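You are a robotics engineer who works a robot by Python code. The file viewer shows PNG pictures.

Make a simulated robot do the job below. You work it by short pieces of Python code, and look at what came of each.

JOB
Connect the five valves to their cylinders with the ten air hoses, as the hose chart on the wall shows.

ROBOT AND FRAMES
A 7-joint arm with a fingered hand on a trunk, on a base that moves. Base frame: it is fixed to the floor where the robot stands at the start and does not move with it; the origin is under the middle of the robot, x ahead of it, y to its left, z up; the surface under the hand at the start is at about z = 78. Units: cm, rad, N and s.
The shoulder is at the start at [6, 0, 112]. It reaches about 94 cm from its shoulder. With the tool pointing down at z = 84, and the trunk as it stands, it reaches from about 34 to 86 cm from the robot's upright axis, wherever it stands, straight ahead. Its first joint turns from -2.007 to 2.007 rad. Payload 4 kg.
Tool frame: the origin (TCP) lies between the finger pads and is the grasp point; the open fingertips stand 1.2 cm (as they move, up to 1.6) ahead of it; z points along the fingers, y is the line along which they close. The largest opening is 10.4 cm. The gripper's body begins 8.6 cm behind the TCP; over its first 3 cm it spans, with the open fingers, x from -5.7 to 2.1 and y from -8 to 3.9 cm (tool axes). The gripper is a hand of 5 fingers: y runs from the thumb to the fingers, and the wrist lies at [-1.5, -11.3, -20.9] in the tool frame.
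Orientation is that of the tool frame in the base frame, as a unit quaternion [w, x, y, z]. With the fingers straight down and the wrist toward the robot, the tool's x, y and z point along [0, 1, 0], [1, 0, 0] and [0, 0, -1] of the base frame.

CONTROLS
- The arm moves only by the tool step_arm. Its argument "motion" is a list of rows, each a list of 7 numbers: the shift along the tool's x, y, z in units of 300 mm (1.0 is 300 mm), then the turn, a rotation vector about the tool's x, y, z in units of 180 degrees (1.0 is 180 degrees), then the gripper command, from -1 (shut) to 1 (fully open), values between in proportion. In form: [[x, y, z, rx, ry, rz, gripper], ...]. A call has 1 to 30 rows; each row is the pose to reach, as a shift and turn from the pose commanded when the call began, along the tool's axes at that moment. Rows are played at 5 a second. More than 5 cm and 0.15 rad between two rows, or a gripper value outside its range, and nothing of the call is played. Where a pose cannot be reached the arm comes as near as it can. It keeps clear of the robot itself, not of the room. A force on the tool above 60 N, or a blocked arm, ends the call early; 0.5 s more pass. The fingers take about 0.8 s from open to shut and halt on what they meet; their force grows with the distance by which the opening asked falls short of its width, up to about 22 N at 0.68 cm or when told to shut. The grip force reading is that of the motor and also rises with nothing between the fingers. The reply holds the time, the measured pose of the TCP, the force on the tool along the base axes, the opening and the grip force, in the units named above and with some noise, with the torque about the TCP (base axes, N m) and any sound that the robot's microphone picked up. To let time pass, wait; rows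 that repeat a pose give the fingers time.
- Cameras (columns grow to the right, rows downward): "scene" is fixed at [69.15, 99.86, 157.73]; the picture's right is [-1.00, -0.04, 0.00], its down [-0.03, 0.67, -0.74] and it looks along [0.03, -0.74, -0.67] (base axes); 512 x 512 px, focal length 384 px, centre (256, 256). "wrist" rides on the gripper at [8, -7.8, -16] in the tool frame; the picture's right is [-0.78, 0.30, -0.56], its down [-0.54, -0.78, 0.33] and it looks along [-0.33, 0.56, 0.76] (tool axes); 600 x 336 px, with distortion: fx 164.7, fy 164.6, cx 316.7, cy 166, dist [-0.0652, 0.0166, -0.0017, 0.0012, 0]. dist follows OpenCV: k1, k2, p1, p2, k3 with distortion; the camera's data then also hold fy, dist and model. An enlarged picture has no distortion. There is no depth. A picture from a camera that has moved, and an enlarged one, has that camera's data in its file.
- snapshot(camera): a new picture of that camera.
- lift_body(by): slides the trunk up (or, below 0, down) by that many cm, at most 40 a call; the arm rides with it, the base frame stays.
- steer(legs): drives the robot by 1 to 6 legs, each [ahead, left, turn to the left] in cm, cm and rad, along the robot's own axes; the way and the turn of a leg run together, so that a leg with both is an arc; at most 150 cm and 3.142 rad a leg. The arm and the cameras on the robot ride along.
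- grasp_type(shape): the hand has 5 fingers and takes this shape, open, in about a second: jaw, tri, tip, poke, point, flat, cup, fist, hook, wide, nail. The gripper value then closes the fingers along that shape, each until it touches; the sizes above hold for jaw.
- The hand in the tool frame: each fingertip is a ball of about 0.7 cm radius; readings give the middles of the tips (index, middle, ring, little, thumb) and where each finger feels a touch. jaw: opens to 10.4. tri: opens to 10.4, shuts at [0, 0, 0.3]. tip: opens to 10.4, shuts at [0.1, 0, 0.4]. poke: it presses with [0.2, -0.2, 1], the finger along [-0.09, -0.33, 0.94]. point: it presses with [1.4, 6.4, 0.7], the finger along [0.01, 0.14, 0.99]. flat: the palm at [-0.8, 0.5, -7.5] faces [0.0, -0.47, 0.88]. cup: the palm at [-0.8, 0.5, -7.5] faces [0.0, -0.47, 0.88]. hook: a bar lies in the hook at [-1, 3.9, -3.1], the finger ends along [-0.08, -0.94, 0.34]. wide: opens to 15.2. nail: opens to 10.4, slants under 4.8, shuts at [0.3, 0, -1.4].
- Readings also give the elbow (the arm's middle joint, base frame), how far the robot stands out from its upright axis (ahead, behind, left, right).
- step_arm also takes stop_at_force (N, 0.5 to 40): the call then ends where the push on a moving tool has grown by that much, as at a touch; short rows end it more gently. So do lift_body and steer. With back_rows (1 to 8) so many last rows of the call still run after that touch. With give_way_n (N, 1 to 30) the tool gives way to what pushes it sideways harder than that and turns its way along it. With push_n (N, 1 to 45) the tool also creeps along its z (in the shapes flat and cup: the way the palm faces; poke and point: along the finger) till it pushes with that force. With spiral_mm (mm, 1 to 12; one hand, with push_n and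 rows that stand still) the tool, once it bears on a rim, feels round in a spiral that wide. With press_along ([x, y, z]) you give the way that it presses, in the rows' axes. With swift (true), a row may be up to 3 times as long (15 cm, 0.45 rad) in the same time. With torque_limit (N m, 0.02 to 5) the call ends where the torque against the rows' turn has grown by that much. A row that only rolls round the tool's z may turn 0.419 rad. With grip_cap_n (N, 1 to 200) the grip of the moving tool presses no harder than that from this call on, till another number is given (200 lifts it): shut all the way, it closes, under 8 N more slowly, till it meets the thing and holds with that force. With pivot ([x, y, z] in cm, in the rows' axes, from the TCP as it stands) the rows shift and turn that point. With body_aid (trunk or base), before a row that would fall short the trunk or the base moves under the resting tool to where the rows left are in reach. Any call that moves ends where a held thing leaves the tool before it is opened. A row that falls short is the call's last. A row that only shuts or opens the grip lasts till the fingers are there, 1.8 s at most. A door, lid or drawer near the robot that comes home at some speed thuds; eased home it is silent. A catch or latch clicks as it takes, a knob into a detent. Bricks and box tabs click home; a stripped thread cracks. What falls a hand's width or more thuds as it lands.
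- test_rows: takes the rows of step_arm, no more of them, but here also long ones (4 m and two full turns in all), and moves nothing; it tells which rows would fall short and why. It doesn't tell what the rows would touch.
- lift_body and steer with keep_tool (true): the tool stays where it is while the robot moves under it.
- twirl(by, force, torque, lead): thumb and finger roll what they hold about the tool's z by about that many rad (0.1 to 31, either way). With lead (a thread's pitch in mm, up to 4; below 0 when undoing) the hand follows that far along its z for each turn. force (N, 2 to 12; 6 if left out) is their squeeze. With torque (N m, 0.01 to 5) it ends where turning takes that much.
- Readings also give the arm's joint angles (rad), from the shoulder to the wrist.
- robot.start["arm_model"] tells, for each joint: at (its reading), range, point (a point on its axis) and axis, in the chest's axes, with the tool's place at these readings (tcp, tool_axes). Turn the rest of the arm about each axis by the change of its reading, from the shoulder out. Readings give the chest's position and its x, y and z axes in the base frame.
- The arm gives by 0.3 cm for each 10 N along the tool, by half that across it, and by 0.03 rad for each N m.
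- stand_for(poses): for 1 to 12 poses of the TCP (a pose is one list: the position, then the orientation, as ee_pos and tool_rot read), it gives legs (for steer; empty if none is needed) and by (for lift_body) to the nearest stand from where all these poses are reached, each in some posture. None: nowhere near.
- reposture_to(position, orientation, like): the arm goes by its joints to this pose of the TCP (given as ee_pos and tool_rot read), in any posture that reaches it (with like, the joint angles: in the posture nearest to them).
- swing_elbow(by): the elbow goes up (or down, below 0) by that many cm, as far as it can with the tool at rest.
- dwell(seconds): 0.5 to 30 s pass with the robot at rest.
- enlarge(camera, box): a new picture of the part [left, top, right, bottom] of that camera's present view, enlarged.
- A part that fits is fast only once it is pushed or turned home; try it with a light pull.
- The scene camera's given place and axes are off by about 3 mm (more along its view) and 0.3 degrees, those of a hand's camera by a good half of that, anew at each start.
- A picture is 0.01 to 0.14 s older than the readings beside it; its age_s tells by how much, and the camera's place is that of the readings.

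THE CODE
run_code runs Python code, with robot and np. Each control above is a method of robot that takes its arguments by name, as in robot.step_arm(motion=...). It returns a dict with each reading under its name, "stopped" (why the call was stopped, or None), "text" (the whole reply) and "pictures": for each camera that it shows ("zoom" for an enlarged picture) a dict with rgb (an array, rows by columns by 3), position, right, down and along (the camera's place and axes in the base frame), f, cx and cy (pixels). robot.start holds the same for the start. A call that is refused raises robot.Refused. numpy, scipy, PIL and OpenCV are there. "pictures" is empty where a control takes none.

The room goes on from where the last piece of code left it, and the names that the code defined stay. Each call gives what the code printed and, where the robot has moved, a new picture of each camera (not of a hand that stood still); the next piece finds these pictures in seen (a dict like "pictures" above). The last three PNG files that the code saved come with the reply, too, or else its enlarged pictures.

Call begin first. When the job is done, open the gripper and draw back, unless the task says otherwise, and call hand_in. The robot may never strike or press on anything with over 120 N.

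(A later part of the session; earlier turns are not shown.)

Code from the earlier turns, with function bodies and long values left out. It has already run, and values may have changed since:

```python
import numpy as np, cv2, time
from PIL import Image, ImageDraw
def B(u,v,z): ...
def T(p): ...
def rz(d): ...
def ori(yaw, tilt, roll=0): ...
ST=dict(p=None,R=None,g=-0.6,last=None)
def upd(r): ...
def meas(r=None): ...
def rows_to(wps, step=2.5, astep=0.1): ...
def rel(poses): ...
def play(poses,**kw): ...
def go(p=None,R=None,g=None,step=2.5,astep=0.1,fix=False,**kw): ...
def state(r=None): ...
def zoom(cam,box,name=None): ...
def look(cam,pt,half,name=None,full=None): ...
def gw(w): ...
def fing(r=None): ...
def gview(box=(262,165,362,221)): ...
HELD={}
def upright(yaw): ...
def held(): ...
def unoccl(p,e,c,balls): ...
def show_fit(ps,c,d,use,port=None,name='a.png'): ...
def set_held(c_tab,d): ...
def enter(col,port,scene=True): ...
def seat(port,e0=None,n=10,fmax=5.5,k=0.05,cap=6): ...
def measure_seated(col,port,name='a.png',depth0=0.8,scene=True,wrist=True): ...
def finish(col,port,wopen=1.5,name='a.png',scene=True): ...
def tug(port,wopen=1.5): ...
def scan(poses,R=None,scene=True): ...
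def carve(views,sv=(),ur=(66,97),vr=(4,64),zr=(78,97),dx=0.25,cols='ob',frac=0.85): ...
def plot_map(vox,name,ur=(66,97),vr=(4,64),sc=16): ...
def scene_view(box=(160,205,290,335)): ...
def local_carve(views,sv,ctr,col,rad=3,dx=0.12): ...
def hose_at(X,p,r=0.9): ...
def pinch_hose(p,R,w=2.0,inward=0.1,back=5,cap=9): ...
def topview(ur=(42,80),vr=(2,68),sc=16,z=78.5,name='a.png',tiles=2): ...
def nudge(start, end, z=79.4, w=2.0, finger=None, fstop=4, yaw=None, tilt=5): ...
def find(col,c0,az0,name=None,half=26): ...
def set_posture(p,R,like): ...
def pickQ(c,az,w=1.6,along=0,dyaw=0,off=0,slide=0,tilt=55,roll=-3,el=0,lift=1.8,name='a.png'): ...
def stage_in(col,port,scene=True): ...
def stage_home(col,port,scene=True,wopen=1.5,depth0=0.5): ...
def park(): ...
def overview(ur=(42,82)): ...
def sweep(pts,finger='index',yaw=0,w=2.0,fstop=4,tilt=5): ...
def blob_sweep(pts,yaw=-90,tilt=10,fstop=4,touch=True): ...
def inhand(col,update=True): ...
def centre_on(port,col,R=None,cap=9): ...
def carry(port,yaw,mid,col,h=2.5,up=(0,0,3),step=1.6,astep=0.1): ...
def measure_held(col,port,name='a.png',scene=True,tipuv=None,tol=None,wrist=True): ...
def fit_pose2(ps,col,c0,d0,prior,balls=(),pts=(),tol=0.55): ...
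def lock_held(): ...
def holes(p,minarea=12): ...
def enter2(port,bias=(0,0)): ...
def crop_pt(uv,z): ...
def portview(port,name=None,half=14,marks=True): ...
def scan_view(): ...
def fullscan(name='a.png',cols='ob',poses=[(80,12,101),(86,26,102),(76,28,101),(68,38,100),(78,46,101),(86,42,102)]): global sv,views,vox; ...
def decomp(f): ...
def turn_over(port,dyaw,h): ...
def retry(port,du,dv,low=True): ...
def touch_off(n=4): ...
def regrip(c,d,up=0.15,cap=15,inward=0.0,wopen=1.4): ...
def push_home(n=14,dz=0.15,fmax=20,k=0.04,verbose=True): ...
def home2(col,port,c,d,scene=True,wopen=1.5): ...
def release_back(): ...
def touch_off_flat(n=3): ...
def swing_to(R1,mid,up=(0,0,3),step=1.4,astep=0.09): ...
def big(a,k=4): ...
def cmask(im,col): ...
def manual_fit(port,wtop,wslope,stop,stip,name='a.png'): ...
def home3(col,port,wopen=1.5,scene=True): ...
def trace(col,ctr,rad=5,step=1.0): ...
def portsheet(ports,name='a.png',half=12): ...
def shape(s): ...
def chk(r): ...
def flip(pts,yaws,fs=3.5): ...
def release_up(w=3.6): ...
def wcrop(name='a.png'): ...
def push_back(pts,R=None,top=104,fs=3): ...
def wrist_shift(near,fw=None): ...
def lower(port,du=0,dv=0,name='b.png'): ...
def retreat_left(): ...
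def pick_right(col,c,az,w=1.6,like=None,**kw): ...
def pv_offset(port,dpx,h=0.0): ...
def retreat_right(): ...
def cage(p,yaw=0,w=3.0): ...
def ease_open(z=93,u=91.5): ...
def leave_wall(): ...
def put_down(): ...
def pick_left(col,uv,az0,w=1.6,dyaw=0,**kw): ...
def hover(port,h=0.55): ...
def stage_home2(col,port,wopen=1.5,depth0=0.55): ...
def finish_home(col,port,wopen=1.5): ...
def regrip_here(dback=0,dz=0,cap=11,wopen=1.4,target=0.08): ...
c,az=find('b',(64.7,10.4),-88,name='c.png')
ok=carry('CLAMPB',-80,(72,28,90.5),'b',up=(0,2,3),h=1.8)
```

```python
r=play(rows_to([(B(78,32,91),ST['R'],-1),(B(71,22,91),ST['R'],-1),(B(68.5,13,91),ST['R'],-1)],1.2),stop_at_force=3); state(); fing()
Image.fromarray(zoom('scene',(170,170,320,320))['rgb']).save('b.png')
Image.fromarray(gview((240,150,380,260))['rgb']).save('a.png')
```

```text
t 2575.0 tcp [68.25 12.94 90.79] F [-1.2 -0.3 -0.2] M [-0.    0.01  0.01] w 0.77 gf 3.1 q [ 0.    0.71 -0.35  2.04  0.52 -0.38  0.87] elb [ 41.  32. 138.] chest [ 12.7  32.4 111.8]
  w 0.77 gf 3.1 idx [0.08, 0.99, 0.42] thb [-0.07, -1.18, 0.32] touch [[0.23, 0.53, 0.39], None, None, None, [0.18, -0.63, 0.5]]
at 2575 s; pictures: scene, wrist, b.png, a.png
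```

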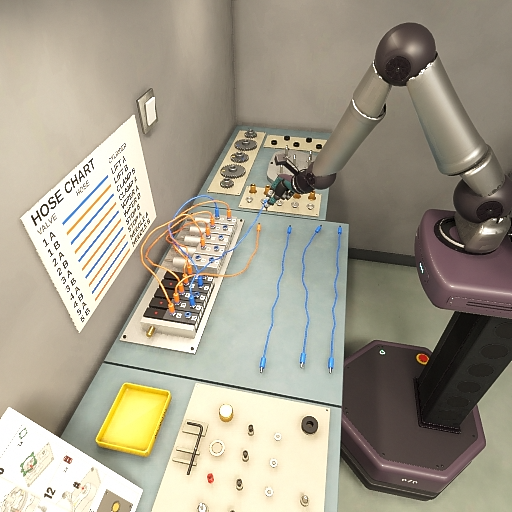

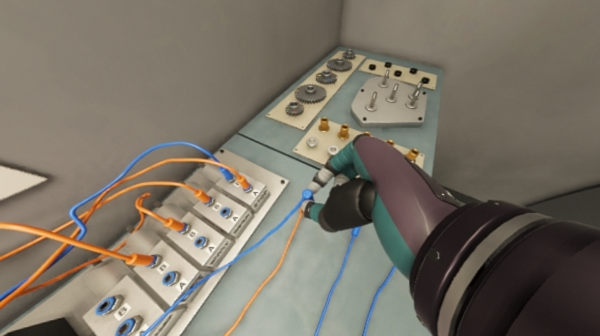

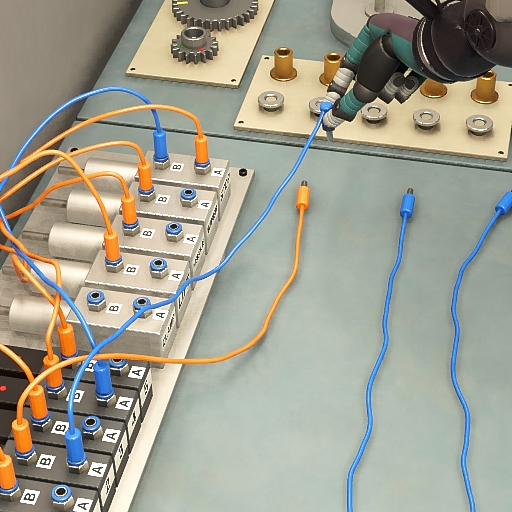

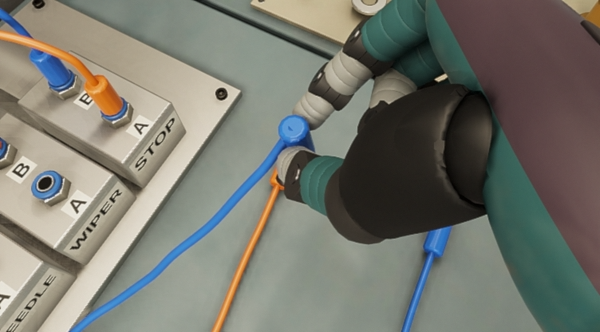

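```python
ims=[]
def shot():
    mp,mR=meas(); ctr=T(mp)+(0,1,0)
    a=cv2.resize(look('scene',ctr,26)['rgb'],(330,330),interpolation=cv2.INTER_AREA)
    b=cv2.resize(gview((255,140,365,250))['rgb'],(330,330))
    return np.vstack([a,b])
R0h=ST['R'].copy(); pc=ST['p']+R0h@HELD['c']
ims.append(shot())
for dy in (-45,45,95):
    R=rz(dy)@R0h
    poses=[(pc-R@HELD['c'],R,-1)]
    t=robot.test_rows(motion=rel(poses))
    if 'every row' not in t['text']: print(dy,t['text'][:150]); continue
    r=play(rows_to(poses,1.0,0.08)); fing(); ims.append(shot())
    if r['stopped'] or not held(): break
state(); Image.fromarray(np.hstack(ims)).save('a.png')
```

```text
w 0.77 gf 3.1 idx [0.08, 0.99, 0.42] thb [-0.07, -1.18, 0.32] touch [[0.15, 0.52, 0.38], None, None, None, [0.09, -0.61, 0.54]]
  w 0.77 gf 3.2 idx [0.08, 0.99, 0.42] thb [-0.07, -1.18, 0.32] touch [[0.2, 0.53, 0.33], None, None, None, [0.09, -0.65, 0.48]]
  w 0.77 gf 3.4 idx [0.08, 0.99, 0.42] thb [-0.07, -1.18, 0.32] touch [[0.18, 0.48, 0.39], None, None, None, [0.02, -0.57, 0.49]]
t 2584.9 tcp [68.8  12.56 91.01] F [-0.1 -0.9  0.5] M [-0.05  0.01 -0.02] w 0.77 gf 3.4 q [ 0.05  1.61 -1.44  1.29  2.26  1.96 -1.31] elb [ 54.  31. 112.] chest [ 12.8  32.4 113.9]
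at 2585 s; pictures: scene, wrist, a.png
```

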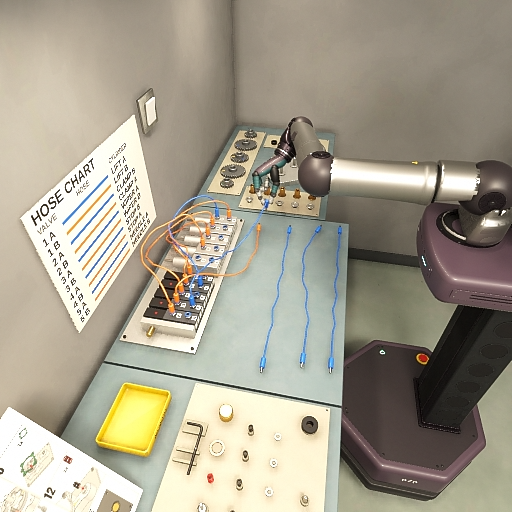

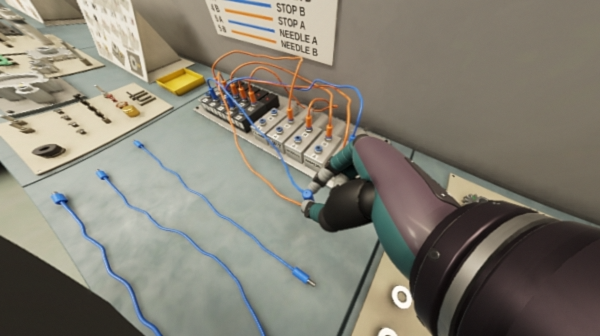

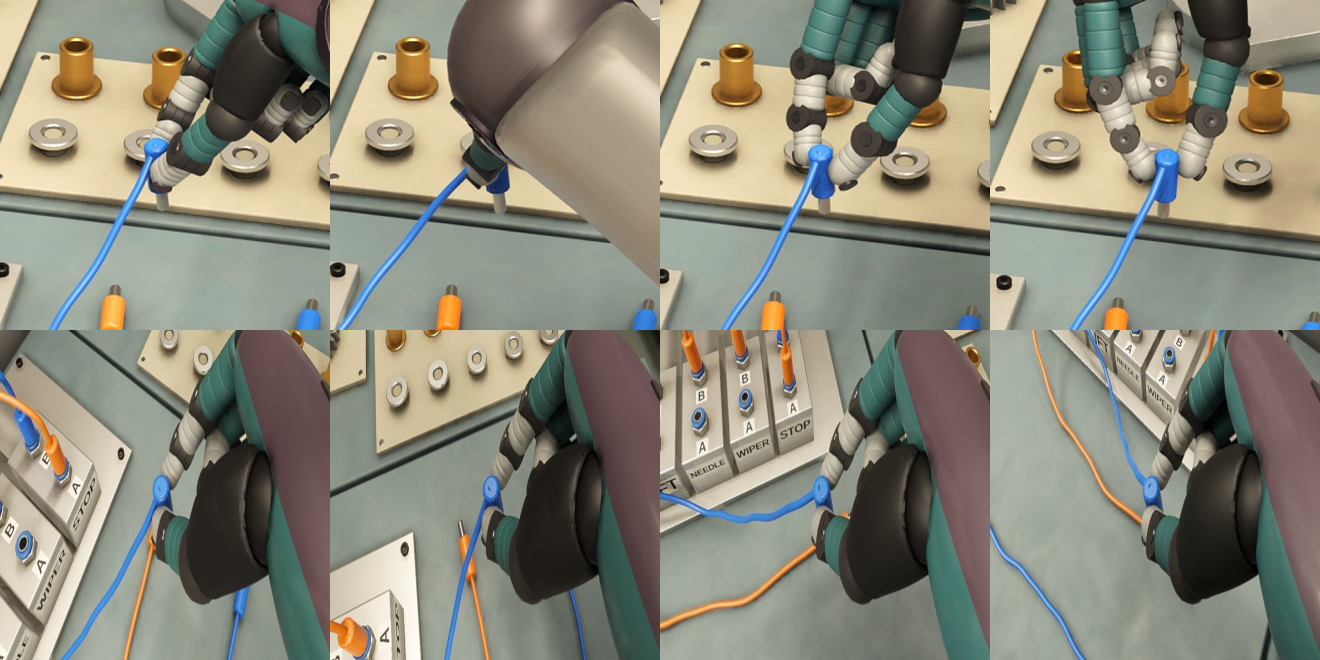

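```python
R=rz(20)@R0h
chk(play(rows_to([(pc-R@HELD['c'],R,-1)],1.0,0.08))); state()
RQ=ori(-15,-55,-3)
ok=swing_to(RQ,(67.5,10,86),up=(0,0,0.3))
ims=[shot()]
chk(go((68,12,88),step=1)); ims.append(shot())
chk(go((69,16,90),step=1)); ims.append(shot()); state(); fing()
Image.fromarray(np.hstack(ims)).save('a.png')
```

```text
t 2588.9 tcp [68.39 12.77 90.83] F [ 0.4 -0.6 -0.5] M [-0.01 -0.04 -0.02] w 0.77 gf 3.2 q [-0.45  1.3  -1.18  2.02  2.48  0.93 -0.8 ] elb [ 49.  47. 123.] chest [ 12.6  32.4 113.8]
t 2593.6 tcp [67.26 10.06 85.93] F [ 0.5  0.6 -0.4] M [ 0.02 -0.03  0.  ] w 0.78 gf 2.9 q [-0.7   1.51 -1.03  1.77  1.67 -0.1  -1.18] elb [ 45.  55. 116.] chest [ 12.7  32.6 114.4]
  w 0.78 gf 2.9 idx [0.08, 0.99, 0.42] thb [-0.07, -1.18, 0.32] touch [[0.18, 0.49, 0.44], None, None, None, [0.18, -0.58, 0.57]]
t 2596.3 tcp [68.74 16.09 90.05] F [ 0.4  0.7 -0.7] M [ 0.03 -0.01  0.01] w 0.78 gf 2.9 q [-0.67  1.19 -0.8   1.77  1.87 -0.41 -1.62] elb [ 44.  52. 127.] chest [ 12.7  32.6 114.4]
  w 0.78 gf 2.9 idx [0.08, 0.99, 0.42] thb [-0.07, -1.18, 0.32] touch [[0.21, 0.54, 0.43], None, None, None, [0.11, -0.55, 0.54]]
at 2596 s; pictures: scene, wrist, a.png
```

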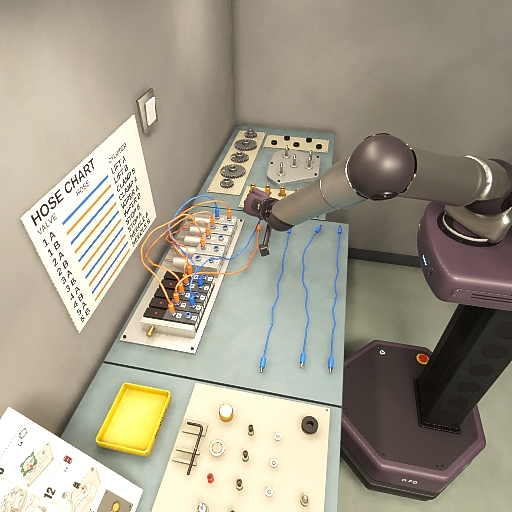

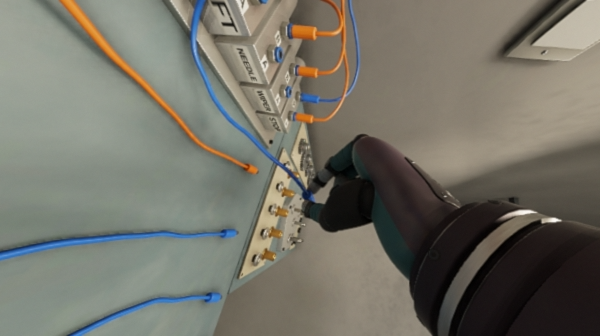

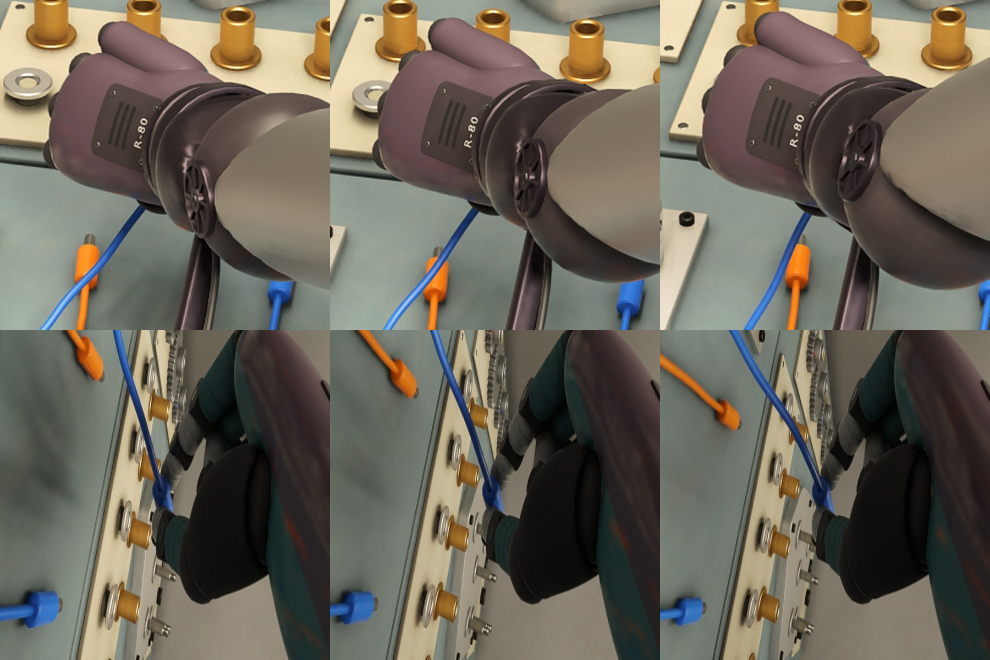

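```python
import types
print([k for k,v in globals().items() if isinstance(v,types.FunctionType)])
print(HELD)
r=robot.dwell(seconds=0.5); print(r['text'])
s=robot.snapshot(camera='scene'); w=robot.snapshot(camera='wrist')
from PIL import Image
Image.fromarray(s['pictures']['scene']['rgb']).resize((1024,1024),Image.LANCZOS).save('a.png')
Image.fromarray(w['pictures']['wrist']['rgb']).resize((1200,672),Image.LANCZOS).save('b.png')
```

```text
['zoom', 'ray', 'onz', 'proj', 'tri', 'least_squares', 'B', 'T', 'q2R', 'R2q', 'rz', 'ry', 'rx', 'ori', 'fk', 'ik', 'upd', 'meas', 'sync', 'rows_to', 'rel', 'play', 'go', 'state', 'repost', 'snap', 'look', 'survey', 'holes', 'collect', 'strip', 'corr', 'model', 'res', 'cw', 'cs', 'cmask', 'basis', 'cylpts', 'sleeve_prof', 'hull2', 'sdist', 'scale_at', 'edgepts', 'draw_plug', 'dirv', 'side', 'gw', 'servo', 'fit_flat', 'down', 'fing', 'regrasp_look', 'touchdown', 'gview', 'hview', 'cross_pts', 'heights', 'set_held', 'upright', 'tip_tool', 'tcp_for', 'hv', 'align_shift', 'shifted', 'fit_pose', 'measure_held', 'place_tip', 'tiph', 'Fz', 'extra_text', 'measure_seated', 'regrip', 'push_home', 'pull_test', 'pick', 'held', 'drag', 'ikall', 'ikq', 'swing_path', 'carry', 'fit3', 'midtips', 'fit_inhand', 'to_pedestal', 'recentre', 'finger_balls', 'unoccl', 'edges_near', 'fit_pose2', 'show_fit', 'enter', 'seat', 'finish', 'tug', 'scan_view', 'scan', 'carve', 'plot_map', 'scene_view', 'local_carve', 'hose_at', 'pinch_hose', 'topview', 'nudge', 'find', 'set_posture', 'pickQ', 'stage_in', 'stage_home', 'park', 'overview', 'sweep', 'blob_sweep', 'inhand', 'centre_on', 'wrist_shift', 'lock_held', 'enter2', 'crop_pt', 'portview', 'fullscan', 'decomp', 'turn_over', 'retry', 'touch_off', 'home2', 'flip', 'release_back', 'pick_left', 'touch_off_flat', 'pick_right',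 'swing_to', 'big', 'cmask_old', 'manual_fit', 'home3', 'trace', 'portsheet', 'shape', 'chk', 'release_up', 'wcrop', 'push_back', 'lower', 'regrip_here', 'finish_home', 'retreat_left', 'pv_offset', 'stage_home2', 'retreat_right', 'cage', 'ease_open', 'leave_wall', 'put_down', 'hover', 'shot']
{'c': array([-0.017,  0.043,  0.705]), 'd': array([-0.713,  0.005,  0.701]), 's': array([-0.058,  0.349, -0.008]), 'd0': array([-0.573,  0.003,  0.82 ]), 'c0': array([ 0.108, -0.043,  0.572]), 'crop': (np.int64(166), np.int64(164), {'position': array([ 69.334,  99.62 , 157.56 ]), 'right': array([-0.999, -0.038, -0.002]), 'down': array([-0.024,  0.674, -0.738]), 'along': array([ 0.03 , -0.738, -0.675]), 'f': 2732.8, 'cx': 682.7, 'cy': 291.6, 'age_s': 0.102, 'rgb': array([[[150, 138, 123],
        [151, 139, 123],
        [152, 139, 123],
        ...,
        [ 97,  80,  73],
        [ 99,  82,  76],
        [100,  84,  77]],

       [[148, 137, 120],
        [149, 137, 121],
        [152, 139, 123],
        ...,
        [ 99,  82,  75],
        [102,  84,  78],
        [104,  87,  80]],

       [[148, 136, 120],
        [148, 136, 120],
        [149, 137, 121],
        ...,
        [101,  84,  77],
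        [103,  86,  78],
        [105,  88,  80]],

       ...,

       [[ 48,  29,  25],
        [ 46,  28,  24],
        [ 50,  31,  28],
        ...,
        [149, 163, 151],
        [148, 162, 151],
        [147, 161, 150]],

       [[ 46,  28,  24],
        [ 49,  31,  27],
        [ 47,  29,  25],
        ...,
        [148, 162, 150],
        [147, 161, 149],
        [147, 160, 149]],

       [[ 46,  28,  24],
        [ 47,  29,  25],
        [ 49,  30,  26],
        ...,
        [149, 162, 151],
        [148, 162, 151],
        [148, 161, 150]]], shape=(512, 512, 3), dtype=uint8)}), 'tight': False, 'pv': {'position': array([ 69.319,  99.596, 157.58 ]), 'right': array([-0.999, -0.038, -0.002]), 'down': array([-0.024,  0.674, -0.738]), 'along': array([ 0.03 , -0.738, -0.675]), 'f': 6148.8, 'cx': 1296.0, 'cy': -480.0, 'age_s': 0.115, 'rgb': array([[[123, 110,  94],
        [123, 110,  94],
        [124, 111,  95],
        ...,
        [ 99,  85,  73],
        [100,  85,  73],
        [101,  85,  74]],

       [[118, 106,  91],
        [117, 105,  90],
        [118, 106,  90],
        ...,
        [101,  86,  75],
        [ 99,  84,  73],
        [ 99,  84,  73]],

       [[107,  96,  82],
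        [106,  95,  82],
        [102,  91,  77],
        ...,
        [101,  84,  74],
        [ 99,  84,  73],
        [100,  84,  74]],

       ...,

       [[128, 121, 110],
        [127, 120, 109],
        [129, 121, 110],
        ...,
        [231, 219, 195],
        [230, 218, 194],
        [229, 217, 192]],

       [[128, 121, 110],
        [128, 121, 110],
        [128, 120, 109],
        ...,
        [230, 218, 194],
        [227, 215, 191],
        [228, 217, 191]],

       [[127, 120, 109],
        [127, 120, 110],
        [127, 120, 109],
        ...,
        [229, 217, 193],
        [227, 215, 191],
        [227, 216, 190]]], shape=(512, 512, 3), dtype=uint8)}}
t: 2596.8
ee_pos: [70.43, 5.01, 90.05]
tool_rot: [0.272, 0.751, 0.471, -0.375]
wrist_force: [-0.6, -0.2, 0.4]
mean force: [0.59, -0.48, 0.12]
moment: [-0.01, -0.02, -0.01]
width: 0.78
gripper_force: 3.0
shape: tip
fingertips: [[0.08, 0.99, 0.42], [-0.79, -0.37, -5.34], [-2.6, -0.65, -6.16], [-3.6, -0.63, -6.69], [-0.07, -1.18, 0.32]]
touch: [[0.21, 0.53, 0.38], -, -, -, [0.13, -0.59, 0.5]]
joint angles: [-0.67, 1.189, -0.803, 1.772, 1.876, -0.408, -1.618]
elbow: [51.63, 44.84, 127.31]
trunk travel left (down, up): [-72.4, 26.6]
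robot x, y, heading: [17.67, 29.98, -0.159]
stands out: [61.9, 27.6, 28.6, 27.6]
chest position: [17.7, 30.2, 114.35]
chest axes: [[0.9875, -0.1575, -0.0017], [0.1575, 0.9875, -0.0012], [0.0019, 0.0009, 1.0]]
at 2597 s; pictures: scene, wrist, a.png, b.png
```

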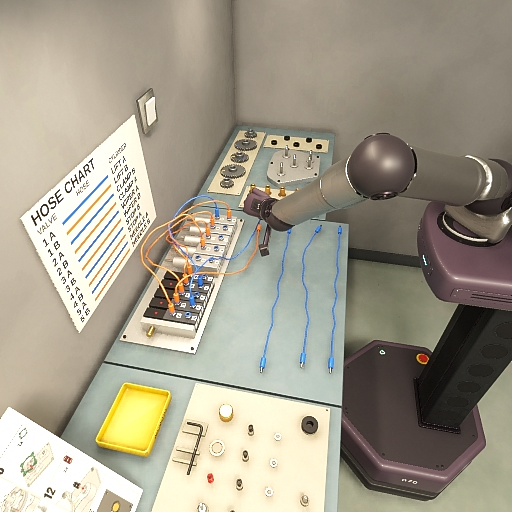

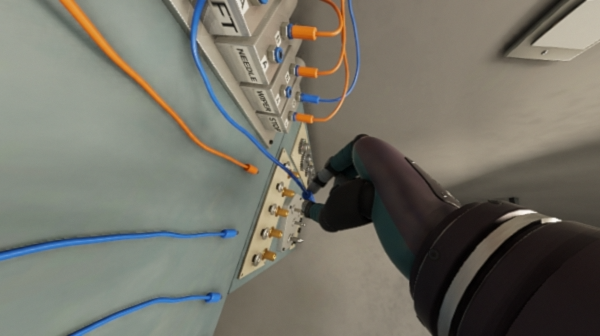

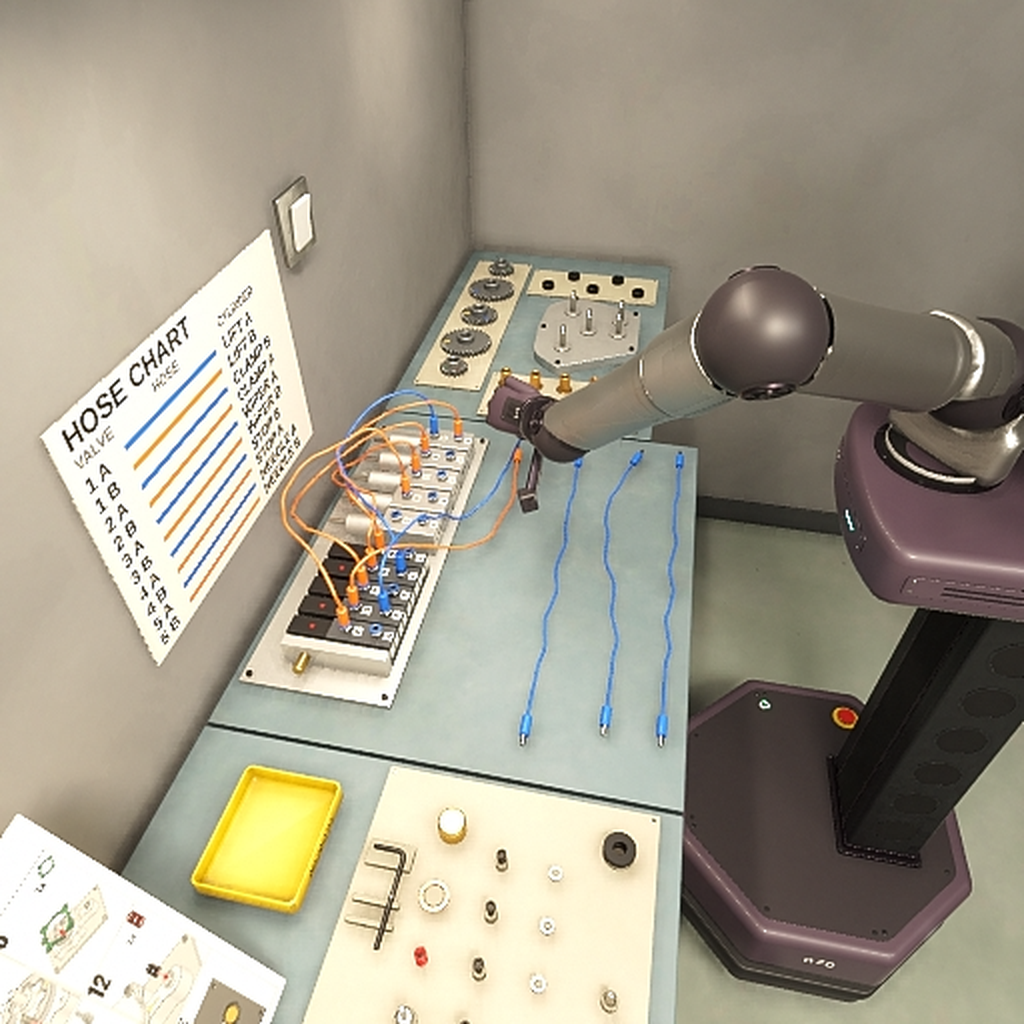

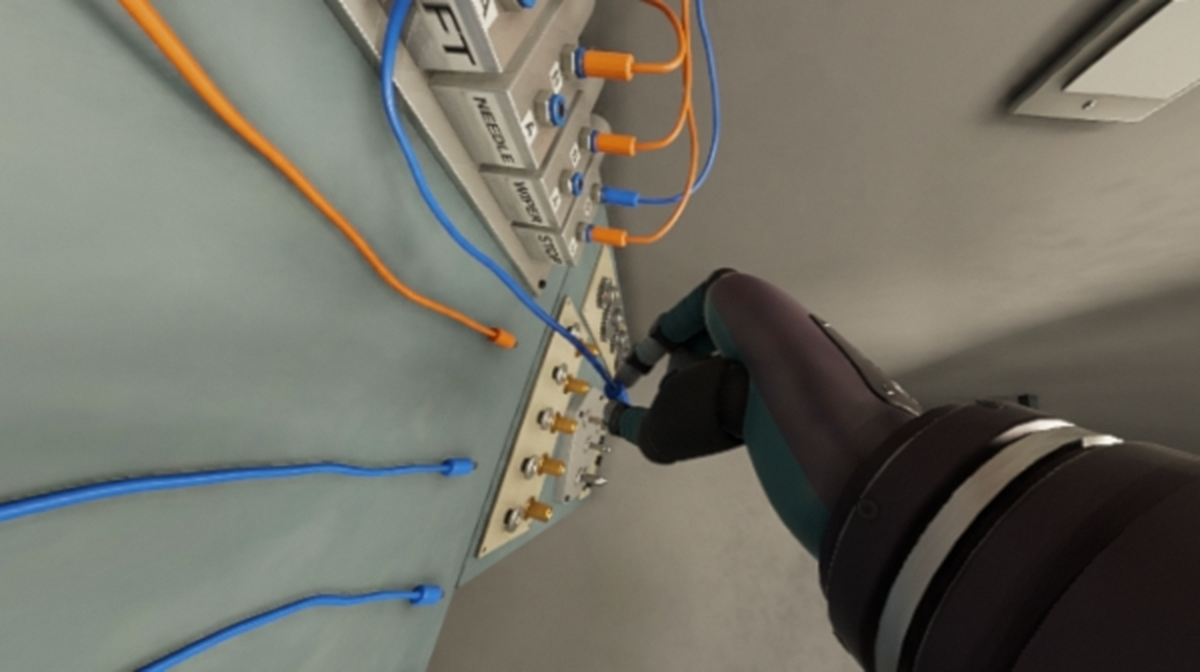

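```python
import inspect
for f in [ori,upright,carry,swing_to,turn_over]:
    decomp(f)
```

```text
def ori (yaw, tilt, roll=0) : return (((rz(yaw)@R0)@rx(roll))@ry(tilt))

def upright (yaw) : d=HELD['d']; y=np.array((0, 1.0, 0)); y=(y-(d*(y@d))); y=(y/=np.linalg.norm(y)); Mt=np.stack([d,y,np.cross(d,y)],1); yw=(rz(yaw)@U); Mw=np.stack([-Z,yw,np.cross(-Z,yw)],1); return (Mw@Mt.T)

def carry (port, yaw, mid, col, h=2.5, up=(0, 0, 3), step=1.6, astep=0.1) : R1=upright(yaw); p0=ST['p'].copy(); R0_=ST['R']; a=(p0+(TB@np.array(up,float))); <CALL_FUNCTION_EX 0>; m=mid; poses=rows_to([(a,R0_,-1)],1.0); _=swing_path(R0_,R1,2); _=_[0]; ang=_[1]; tw=_[2]; n=int(np.ceil(max((np.hypot(ang,tw)/astep),(np.linalg.norm((m-a))/step)))); _=swing_path(R0_,R1,n); Rs=_[0]; _[1]; _=_[2]; _=next(enumerate(Rs)); i=_[0]; R=_[1]; poses.append(((a+(((m-a)*(i+1))/n)),R,-1)); ->L484; B; r=play(poses); fing(); if_true r['stopped'] ->L664; if_true held() ->L688; L664:; print('LOST'); return False; L688:; _=inhand(col); off=_[0]; im=_[1]; <CALL_FUNCTION_EX 0>; p1=tcp_for((PORT[port]+[0,0,h]),R1); m2=(m+((p1-m)*0.35)); m2[2]=max(p1[2],m[2]); r=play(rows_to([(m2,R1,-1),(p1,R1,-1)],1.4)); state(); fing(); if_false held() ->L992; held(); return not r['stopped']

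def swing_to (R1, mid, up=(0, 0, 3), step=1.4, astep=0.09) : p0=ST['p'].copy(); R0_=ST['R']; a=(p0+(TB@np.array(up,float))); <CALL_FUNCTION_EX 0>; m=mid; poses=rows_to([(a,R0_,-1)],1.0); _=swing_path(R0_,R1,2); _=_[0]; ang=_[1]; tw=_[2]; n=int(np.ceil(max((np.hypot(ang,tw)/astep),(np.linalg.norm((m-a))/step)))); _=swing_path(R0_,R1,n); Rs=_[0]; _[1]; _=_[2]; _=next(enumerate(Rs)); i=_[0]; R=_[1]; poses.append(((a+(((m-a)*(i+1))/n)),R,-1)); ->L458; B; r=play(poses); state(); fing(); if_false held() ->L660; held(); return not r['stopped']

def turn_over (port, dyaw, h) : _=meas(); mp=_[0]; mR=_[1]; R=(rz(dyaw)@mR); <CALL_FUNCTION_EX 0>; p=(((PORT[port]+(h*Z))-HELD['s'])-(R@tip_tool())); r=play(rows_to([(p,R,-1)],0.6,0.06),stop_at_force=4); fing(); return r
at 2597 s; pictures: none, as the robot has not moved
```

```python
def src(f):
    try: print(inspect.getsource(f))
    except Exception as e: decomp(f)
for f in [go,play,rows_to,measure_held,manual_fit,wcrop,pv_offset,lower,retry,seat,finish_home]:
    src(f)
```

```text
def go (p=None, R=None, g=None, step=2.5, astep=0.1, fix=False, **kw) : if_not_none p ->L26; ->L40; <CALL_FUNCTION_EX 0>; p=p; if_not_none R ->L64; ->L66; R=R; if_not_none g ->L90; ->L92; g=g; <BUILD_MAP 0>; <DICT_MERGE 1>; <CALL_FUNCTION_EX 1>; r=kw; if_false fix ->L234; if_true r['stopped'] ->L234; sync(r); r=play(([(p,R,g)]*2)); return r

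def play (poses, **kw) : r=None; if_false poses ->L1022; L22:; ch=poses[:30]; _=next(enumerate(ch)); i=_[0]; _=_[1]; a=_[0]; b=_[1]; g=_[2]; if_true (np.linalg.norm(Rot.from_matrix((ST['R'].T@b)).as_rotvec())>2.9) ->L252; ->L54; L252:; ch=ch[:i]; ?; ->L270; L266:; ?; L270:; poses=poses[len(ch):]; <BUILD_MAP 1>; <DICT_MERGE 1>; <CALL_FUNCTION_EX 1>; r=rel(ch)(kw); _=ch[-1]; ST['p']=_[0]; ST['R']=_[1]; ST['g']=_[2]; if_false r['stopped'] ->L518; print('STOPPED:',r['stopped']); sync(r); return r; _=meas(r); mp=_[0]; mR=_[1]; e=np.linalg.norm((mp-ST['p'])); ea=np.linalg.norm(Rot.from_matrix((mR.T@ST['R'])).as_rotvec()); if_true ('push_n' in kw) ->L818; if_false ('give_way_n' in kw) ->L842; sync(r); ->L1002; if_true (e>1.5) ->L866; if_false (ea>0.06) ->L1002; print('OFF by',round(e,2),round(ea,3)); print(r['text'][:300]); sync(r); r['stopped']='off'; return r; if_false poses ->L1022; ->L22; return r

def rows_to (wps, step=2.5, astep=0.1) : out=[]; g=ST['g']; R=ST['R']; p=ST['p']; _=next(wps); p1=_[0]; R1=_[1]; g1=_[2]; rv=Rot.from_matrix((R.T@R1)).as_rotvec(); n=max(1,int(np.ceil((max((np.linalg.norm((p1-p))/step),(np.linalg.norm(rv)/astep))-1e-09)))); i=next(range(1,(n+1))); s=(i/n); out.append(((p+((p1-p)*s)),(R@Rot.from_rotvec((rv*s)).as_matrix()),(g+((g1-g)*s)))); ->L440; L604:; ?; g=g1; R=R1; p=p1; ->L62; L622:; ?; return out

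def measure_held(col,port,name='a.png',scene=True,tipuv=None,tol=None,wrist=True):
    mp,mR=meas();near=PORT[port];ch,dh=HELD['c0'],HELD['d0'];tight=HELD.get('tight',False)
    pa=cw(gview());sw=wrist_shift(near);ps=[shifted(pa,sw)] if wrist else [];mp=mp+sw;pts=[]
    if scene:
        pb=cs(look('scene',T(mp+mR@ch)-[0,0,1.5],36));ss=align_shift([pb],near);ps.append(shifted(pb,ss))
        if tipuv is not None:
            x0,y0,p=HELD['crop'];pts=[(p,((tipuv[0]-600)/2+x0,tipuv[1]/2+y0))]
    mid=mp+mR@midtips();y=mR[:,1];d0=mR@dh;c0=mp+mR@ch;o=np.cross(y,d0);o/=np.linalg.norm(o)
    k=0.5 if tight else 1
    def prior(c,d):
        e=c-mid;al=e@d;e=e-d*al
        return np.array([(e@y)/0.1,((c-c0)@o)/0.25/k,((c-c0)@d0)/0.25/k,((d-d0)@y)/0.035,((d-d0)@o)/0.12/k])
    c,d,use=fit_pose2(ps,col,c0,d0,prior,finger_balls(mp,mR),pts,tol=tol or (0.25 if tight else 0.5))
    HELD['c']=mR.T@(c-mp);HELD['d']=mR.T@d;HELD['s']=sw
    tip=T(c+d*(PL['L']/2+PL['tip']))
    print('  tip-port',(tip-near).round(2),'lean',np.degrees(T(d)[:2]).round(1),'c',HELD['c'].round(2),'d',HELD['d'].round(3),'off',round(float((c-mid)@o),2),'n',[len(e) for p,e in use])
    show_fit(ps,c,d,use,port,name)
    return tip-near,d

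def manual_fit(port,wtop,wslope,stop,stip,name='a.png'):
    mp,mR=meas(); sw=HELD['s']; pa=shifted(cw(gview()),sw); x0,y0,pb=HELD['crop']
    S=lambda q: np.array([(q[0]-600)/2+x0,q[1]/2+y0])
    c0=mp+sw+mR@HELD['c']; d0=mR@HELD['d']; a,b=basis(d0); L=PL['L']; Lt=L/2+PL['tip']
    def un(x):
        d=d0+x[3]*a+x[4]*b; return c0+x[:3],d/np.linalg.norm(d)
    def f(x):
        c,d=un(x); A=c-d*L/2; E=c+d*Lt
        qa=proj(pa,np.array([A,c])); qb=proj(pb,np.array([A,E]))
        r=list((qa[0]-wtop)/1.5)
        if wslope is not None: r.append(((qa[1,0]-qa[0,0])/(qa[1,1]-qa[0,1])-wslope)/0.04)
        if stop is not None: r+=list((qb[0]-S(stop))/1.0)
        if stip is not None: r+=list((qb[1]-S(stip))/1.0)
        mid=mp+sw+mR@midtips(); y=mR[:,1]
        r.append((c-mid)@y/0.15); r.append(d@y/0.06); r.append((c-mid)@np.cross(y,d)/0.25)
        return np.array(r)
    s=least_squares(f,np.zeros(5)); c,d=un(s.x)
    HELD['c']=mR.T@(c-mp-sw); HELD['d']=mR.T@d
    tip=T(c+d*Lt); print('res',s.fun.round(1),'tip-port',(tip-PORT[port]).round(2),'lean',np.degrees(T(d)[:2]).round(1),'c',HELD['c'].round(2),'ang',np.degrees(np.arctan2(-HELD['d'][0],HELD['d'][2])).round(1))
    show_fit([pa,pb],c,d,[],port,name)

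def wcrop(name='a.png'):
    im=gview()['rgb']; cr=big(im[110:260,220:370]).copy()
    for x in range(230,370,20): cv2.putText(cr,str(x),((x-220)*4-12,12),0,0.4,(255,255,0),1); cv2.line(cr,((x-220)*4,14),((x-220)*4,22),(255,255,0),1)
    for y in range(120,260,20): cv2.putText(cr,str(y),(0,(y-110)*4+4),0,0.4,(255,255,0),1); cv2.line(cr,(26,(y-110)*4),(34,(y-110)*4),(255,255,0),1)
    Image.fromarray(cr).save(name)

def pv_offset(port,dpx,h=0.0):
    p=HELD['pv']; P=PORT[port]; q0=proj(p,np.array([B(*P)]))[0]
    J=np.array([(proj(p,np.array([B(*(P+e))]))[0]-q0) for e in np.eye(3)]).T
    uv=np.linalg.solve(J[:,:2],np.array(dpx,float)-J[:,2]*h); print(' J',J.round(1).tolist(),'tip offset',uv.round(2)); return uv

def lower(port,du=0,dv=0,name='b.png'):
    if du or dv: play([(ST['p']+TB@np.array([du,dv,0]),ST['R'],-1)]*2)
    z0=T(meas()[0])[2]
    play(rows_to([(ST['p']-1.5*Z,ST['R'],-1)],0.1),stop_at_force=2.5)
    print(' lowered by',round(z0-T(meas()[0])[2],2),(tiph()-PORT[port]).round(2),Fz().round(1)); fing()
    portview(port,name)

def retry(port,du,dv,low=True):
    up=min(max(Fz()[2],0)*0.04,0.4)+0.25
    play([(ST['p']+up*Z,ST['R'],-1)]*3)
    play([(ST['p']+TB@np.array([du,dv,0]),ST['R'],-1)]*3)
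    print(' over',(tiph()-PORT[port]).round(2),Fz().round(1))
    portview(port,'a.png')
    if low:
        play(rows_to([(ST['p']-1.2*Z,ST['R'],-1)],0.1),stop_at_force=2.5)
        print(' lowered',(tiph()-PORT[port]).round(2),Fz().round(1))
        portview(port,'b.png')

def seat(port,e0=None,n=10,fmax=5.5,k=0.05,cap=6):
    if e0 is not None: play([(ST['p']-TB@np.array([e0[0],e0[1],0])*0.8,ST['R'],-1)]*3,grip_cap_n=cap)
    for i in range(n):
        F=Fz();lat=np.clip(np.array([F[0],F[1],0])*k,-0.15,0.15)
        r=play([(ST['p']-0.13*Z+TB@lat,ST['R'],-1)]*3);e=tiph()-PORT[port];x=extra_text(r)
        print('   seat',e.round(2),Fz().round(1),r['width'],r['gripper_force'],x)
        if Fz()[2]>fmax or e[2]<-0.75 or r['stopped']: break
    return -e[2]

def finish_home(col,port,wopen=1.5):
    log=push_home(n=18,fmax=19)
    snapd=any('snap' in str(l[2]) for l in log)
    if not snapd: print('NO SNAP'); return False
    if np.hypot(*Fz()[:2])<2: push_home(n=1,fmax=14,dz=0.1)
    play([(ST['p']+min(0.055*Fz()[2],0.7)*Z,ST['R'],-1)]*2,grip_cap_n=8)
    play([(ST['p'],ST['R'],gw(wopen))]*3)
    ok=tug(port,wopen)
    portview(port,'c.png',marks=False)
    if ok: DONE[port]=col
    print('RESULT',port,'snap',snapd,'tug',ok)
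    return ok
at 2597 s; pictures: none, as the robot has not moved
```

```python
for f in [stage_home2,regrip_here,home3,home2,tug,touch_off,retreat_left,retreat_right,cage,flip,ease_open,leave_wall,push_back]:
    src(f)
```

```text
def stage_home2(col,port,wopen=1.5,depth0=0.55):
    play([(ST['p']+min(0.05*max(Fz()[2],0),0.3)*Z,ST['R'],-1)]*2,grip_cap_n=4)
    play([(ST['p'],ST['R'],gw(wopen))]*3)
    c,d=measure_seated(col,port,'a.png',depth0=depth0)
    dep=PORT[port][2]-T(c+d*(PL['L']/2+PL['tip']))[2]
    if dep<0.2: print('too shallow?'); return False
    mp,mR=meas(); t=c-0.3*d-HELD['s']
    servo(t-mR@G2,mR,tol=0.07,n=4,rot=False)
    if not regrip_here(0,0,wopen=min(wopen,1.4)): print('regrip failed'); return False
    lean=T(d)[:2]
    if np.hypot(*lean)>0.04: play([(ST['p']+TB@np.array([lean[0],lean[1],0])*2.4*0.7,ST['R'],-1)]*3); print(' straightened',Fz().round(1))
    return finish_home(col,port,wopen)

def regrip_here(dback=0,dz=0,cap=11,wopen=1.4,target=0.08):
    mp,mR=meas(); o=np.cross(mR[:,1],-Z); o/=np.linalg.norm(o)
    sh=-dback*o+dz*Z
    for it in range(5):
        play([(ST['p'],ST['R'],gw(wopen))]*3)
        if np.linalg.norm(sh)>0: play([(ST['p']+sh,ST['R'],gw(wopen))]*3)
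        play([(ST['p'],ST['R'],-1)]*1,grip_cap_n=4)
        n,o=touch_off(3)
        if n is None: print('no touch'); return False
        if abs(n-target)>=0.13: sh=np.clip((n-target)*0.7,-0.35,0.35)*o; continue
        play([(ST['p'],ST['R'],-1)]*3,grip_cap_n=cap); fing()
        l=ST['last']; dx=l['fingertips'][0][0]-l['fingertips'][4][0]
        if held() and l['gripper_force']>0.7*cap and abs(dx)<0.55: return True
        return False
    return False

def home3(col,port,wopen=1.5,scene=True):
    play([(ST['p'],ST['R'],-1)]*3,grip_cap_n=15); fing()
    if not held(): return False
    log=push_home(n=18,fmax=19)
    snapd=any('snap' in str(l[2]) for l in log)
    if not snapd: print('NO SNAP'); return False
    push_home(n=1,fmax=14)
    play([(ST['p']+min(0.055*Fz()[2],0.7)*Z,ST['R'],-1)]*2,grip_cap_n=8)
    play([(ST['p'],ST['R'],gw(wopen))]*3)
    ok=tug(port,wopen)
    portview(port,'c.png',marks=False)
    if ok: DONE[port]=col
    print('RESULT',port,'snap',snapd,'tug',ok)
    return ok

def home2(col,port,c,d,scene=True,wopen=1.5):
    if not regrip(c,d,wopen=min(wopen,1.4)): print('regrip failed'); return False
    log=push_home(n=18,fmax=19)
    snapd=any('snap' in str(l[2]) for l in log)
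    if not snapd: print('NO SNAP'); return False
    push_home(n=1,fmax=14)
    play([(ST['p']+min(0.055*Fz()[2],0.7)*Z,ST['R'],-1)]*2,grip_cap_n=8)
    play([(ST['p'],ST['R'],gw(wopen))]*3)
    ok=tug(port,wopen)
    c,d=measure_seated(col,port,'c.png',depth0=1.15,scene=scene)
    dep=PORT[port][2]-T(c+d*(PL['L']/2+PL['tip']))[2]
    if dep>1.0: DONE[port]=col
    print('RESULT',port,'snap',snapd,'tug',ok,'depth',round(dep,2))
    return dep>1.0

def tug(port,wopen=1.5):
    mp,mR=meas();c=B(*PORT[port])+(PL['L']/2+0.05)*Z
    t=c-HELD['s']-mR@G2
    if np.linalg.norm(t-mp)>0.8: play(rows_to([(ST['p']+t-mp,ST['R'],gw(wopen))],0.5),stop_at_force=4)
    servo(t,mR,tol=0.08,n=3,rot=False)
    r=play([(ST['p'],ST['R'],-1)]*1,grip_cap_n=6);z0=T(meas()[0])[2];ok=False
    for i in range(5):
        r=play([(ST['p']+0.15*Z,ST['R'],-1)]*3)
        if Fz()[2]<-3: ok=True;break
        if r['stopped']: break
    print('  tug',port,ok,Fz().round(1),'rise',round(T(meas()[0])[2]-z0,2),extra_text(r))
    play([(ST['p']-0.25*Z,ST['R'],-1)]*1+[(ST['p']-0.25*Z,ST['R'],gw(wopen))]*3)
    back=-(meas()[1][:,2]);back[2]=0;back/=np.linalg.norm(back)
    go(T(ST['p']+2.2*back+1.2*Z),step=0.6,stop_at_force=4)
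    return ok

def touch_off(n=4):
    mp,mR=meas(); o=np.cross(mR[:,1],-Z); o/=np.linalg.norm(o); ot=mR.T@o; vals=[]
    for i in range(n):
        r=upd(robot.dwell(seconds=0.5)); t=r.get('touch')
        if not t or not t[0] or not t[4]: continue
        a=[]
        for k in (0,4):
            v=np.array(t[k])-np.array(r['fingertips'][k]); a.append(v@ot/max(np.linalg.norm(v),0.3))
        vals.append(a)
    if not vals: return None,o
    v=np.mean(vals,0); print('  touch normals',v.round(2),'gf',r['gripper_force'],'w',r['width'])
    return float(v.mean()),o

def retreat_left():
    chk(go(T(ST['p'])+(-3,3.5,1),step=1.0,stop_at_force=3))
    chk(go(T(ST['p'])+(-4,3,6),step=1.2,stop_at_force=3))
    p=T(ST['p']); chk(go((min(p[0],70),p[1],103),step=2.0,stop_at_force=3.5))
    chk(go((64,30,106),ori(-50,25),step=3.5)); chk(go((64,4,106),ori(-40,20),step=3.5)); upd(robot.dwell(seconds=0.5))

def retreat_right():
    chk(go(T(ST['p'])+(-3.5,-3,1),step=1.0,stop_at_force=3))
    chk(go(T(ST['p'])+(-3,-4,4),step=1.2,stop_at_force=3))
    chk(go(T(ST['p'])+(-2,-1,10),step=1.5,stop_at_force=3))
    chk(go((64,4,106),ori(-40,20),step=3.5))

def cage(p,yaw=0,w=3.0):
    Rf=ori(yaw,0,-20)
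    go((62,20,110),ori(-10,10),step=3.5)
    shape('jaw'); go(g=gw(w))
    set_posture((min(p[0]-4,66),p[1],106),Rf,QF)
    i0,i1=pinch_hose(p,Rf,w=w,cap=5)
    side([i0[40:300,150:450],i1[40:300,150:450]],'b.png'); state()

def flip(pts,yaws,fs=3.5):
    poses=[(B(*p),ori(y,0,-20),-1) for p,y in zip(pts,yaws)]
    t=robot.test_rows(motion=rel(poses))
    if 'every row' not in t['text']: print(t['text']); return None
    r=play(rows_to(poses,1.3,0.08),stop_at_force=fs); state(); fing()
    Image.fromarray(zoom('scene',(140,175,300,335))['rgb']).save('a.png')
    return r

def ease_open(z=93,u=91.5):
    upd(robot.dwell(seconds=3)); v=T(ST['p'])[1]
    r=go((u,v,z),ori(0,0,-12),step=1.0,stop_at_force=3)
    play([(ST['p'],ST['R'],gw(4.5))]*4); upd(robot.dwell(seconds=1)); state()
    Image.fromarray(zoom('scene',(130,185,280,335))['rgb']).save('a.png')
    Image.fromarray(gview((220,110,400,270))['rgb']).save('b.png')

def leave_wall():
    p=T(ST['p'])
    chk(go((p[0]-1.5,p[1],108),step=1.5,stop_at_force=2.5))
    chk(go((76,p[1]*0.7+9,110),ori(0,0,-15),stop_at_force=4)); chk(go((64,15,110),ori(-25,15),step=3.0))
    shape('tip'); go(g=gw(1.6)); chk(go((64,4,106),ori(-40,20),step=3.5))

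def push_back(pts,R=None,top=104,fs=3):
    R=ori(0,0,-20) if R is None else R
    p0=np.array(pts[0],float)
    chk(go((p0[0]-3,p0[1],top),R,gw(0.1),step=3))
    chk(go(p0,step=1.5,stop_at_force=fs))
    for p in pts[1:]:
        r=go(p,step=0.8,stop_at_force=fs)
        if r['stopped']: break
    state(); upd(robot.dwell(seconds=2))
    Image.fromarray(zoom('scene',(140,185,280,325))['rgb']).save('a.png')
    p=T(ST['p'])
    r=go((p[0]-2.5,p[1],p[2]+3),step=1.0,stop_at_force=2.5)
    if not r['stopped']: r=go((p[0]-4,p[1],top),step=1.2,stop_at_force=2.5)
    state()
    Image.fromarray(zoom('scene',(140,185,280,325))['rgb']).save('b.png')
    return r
at 2597 s; pictures: none, as the robot has not moved
```

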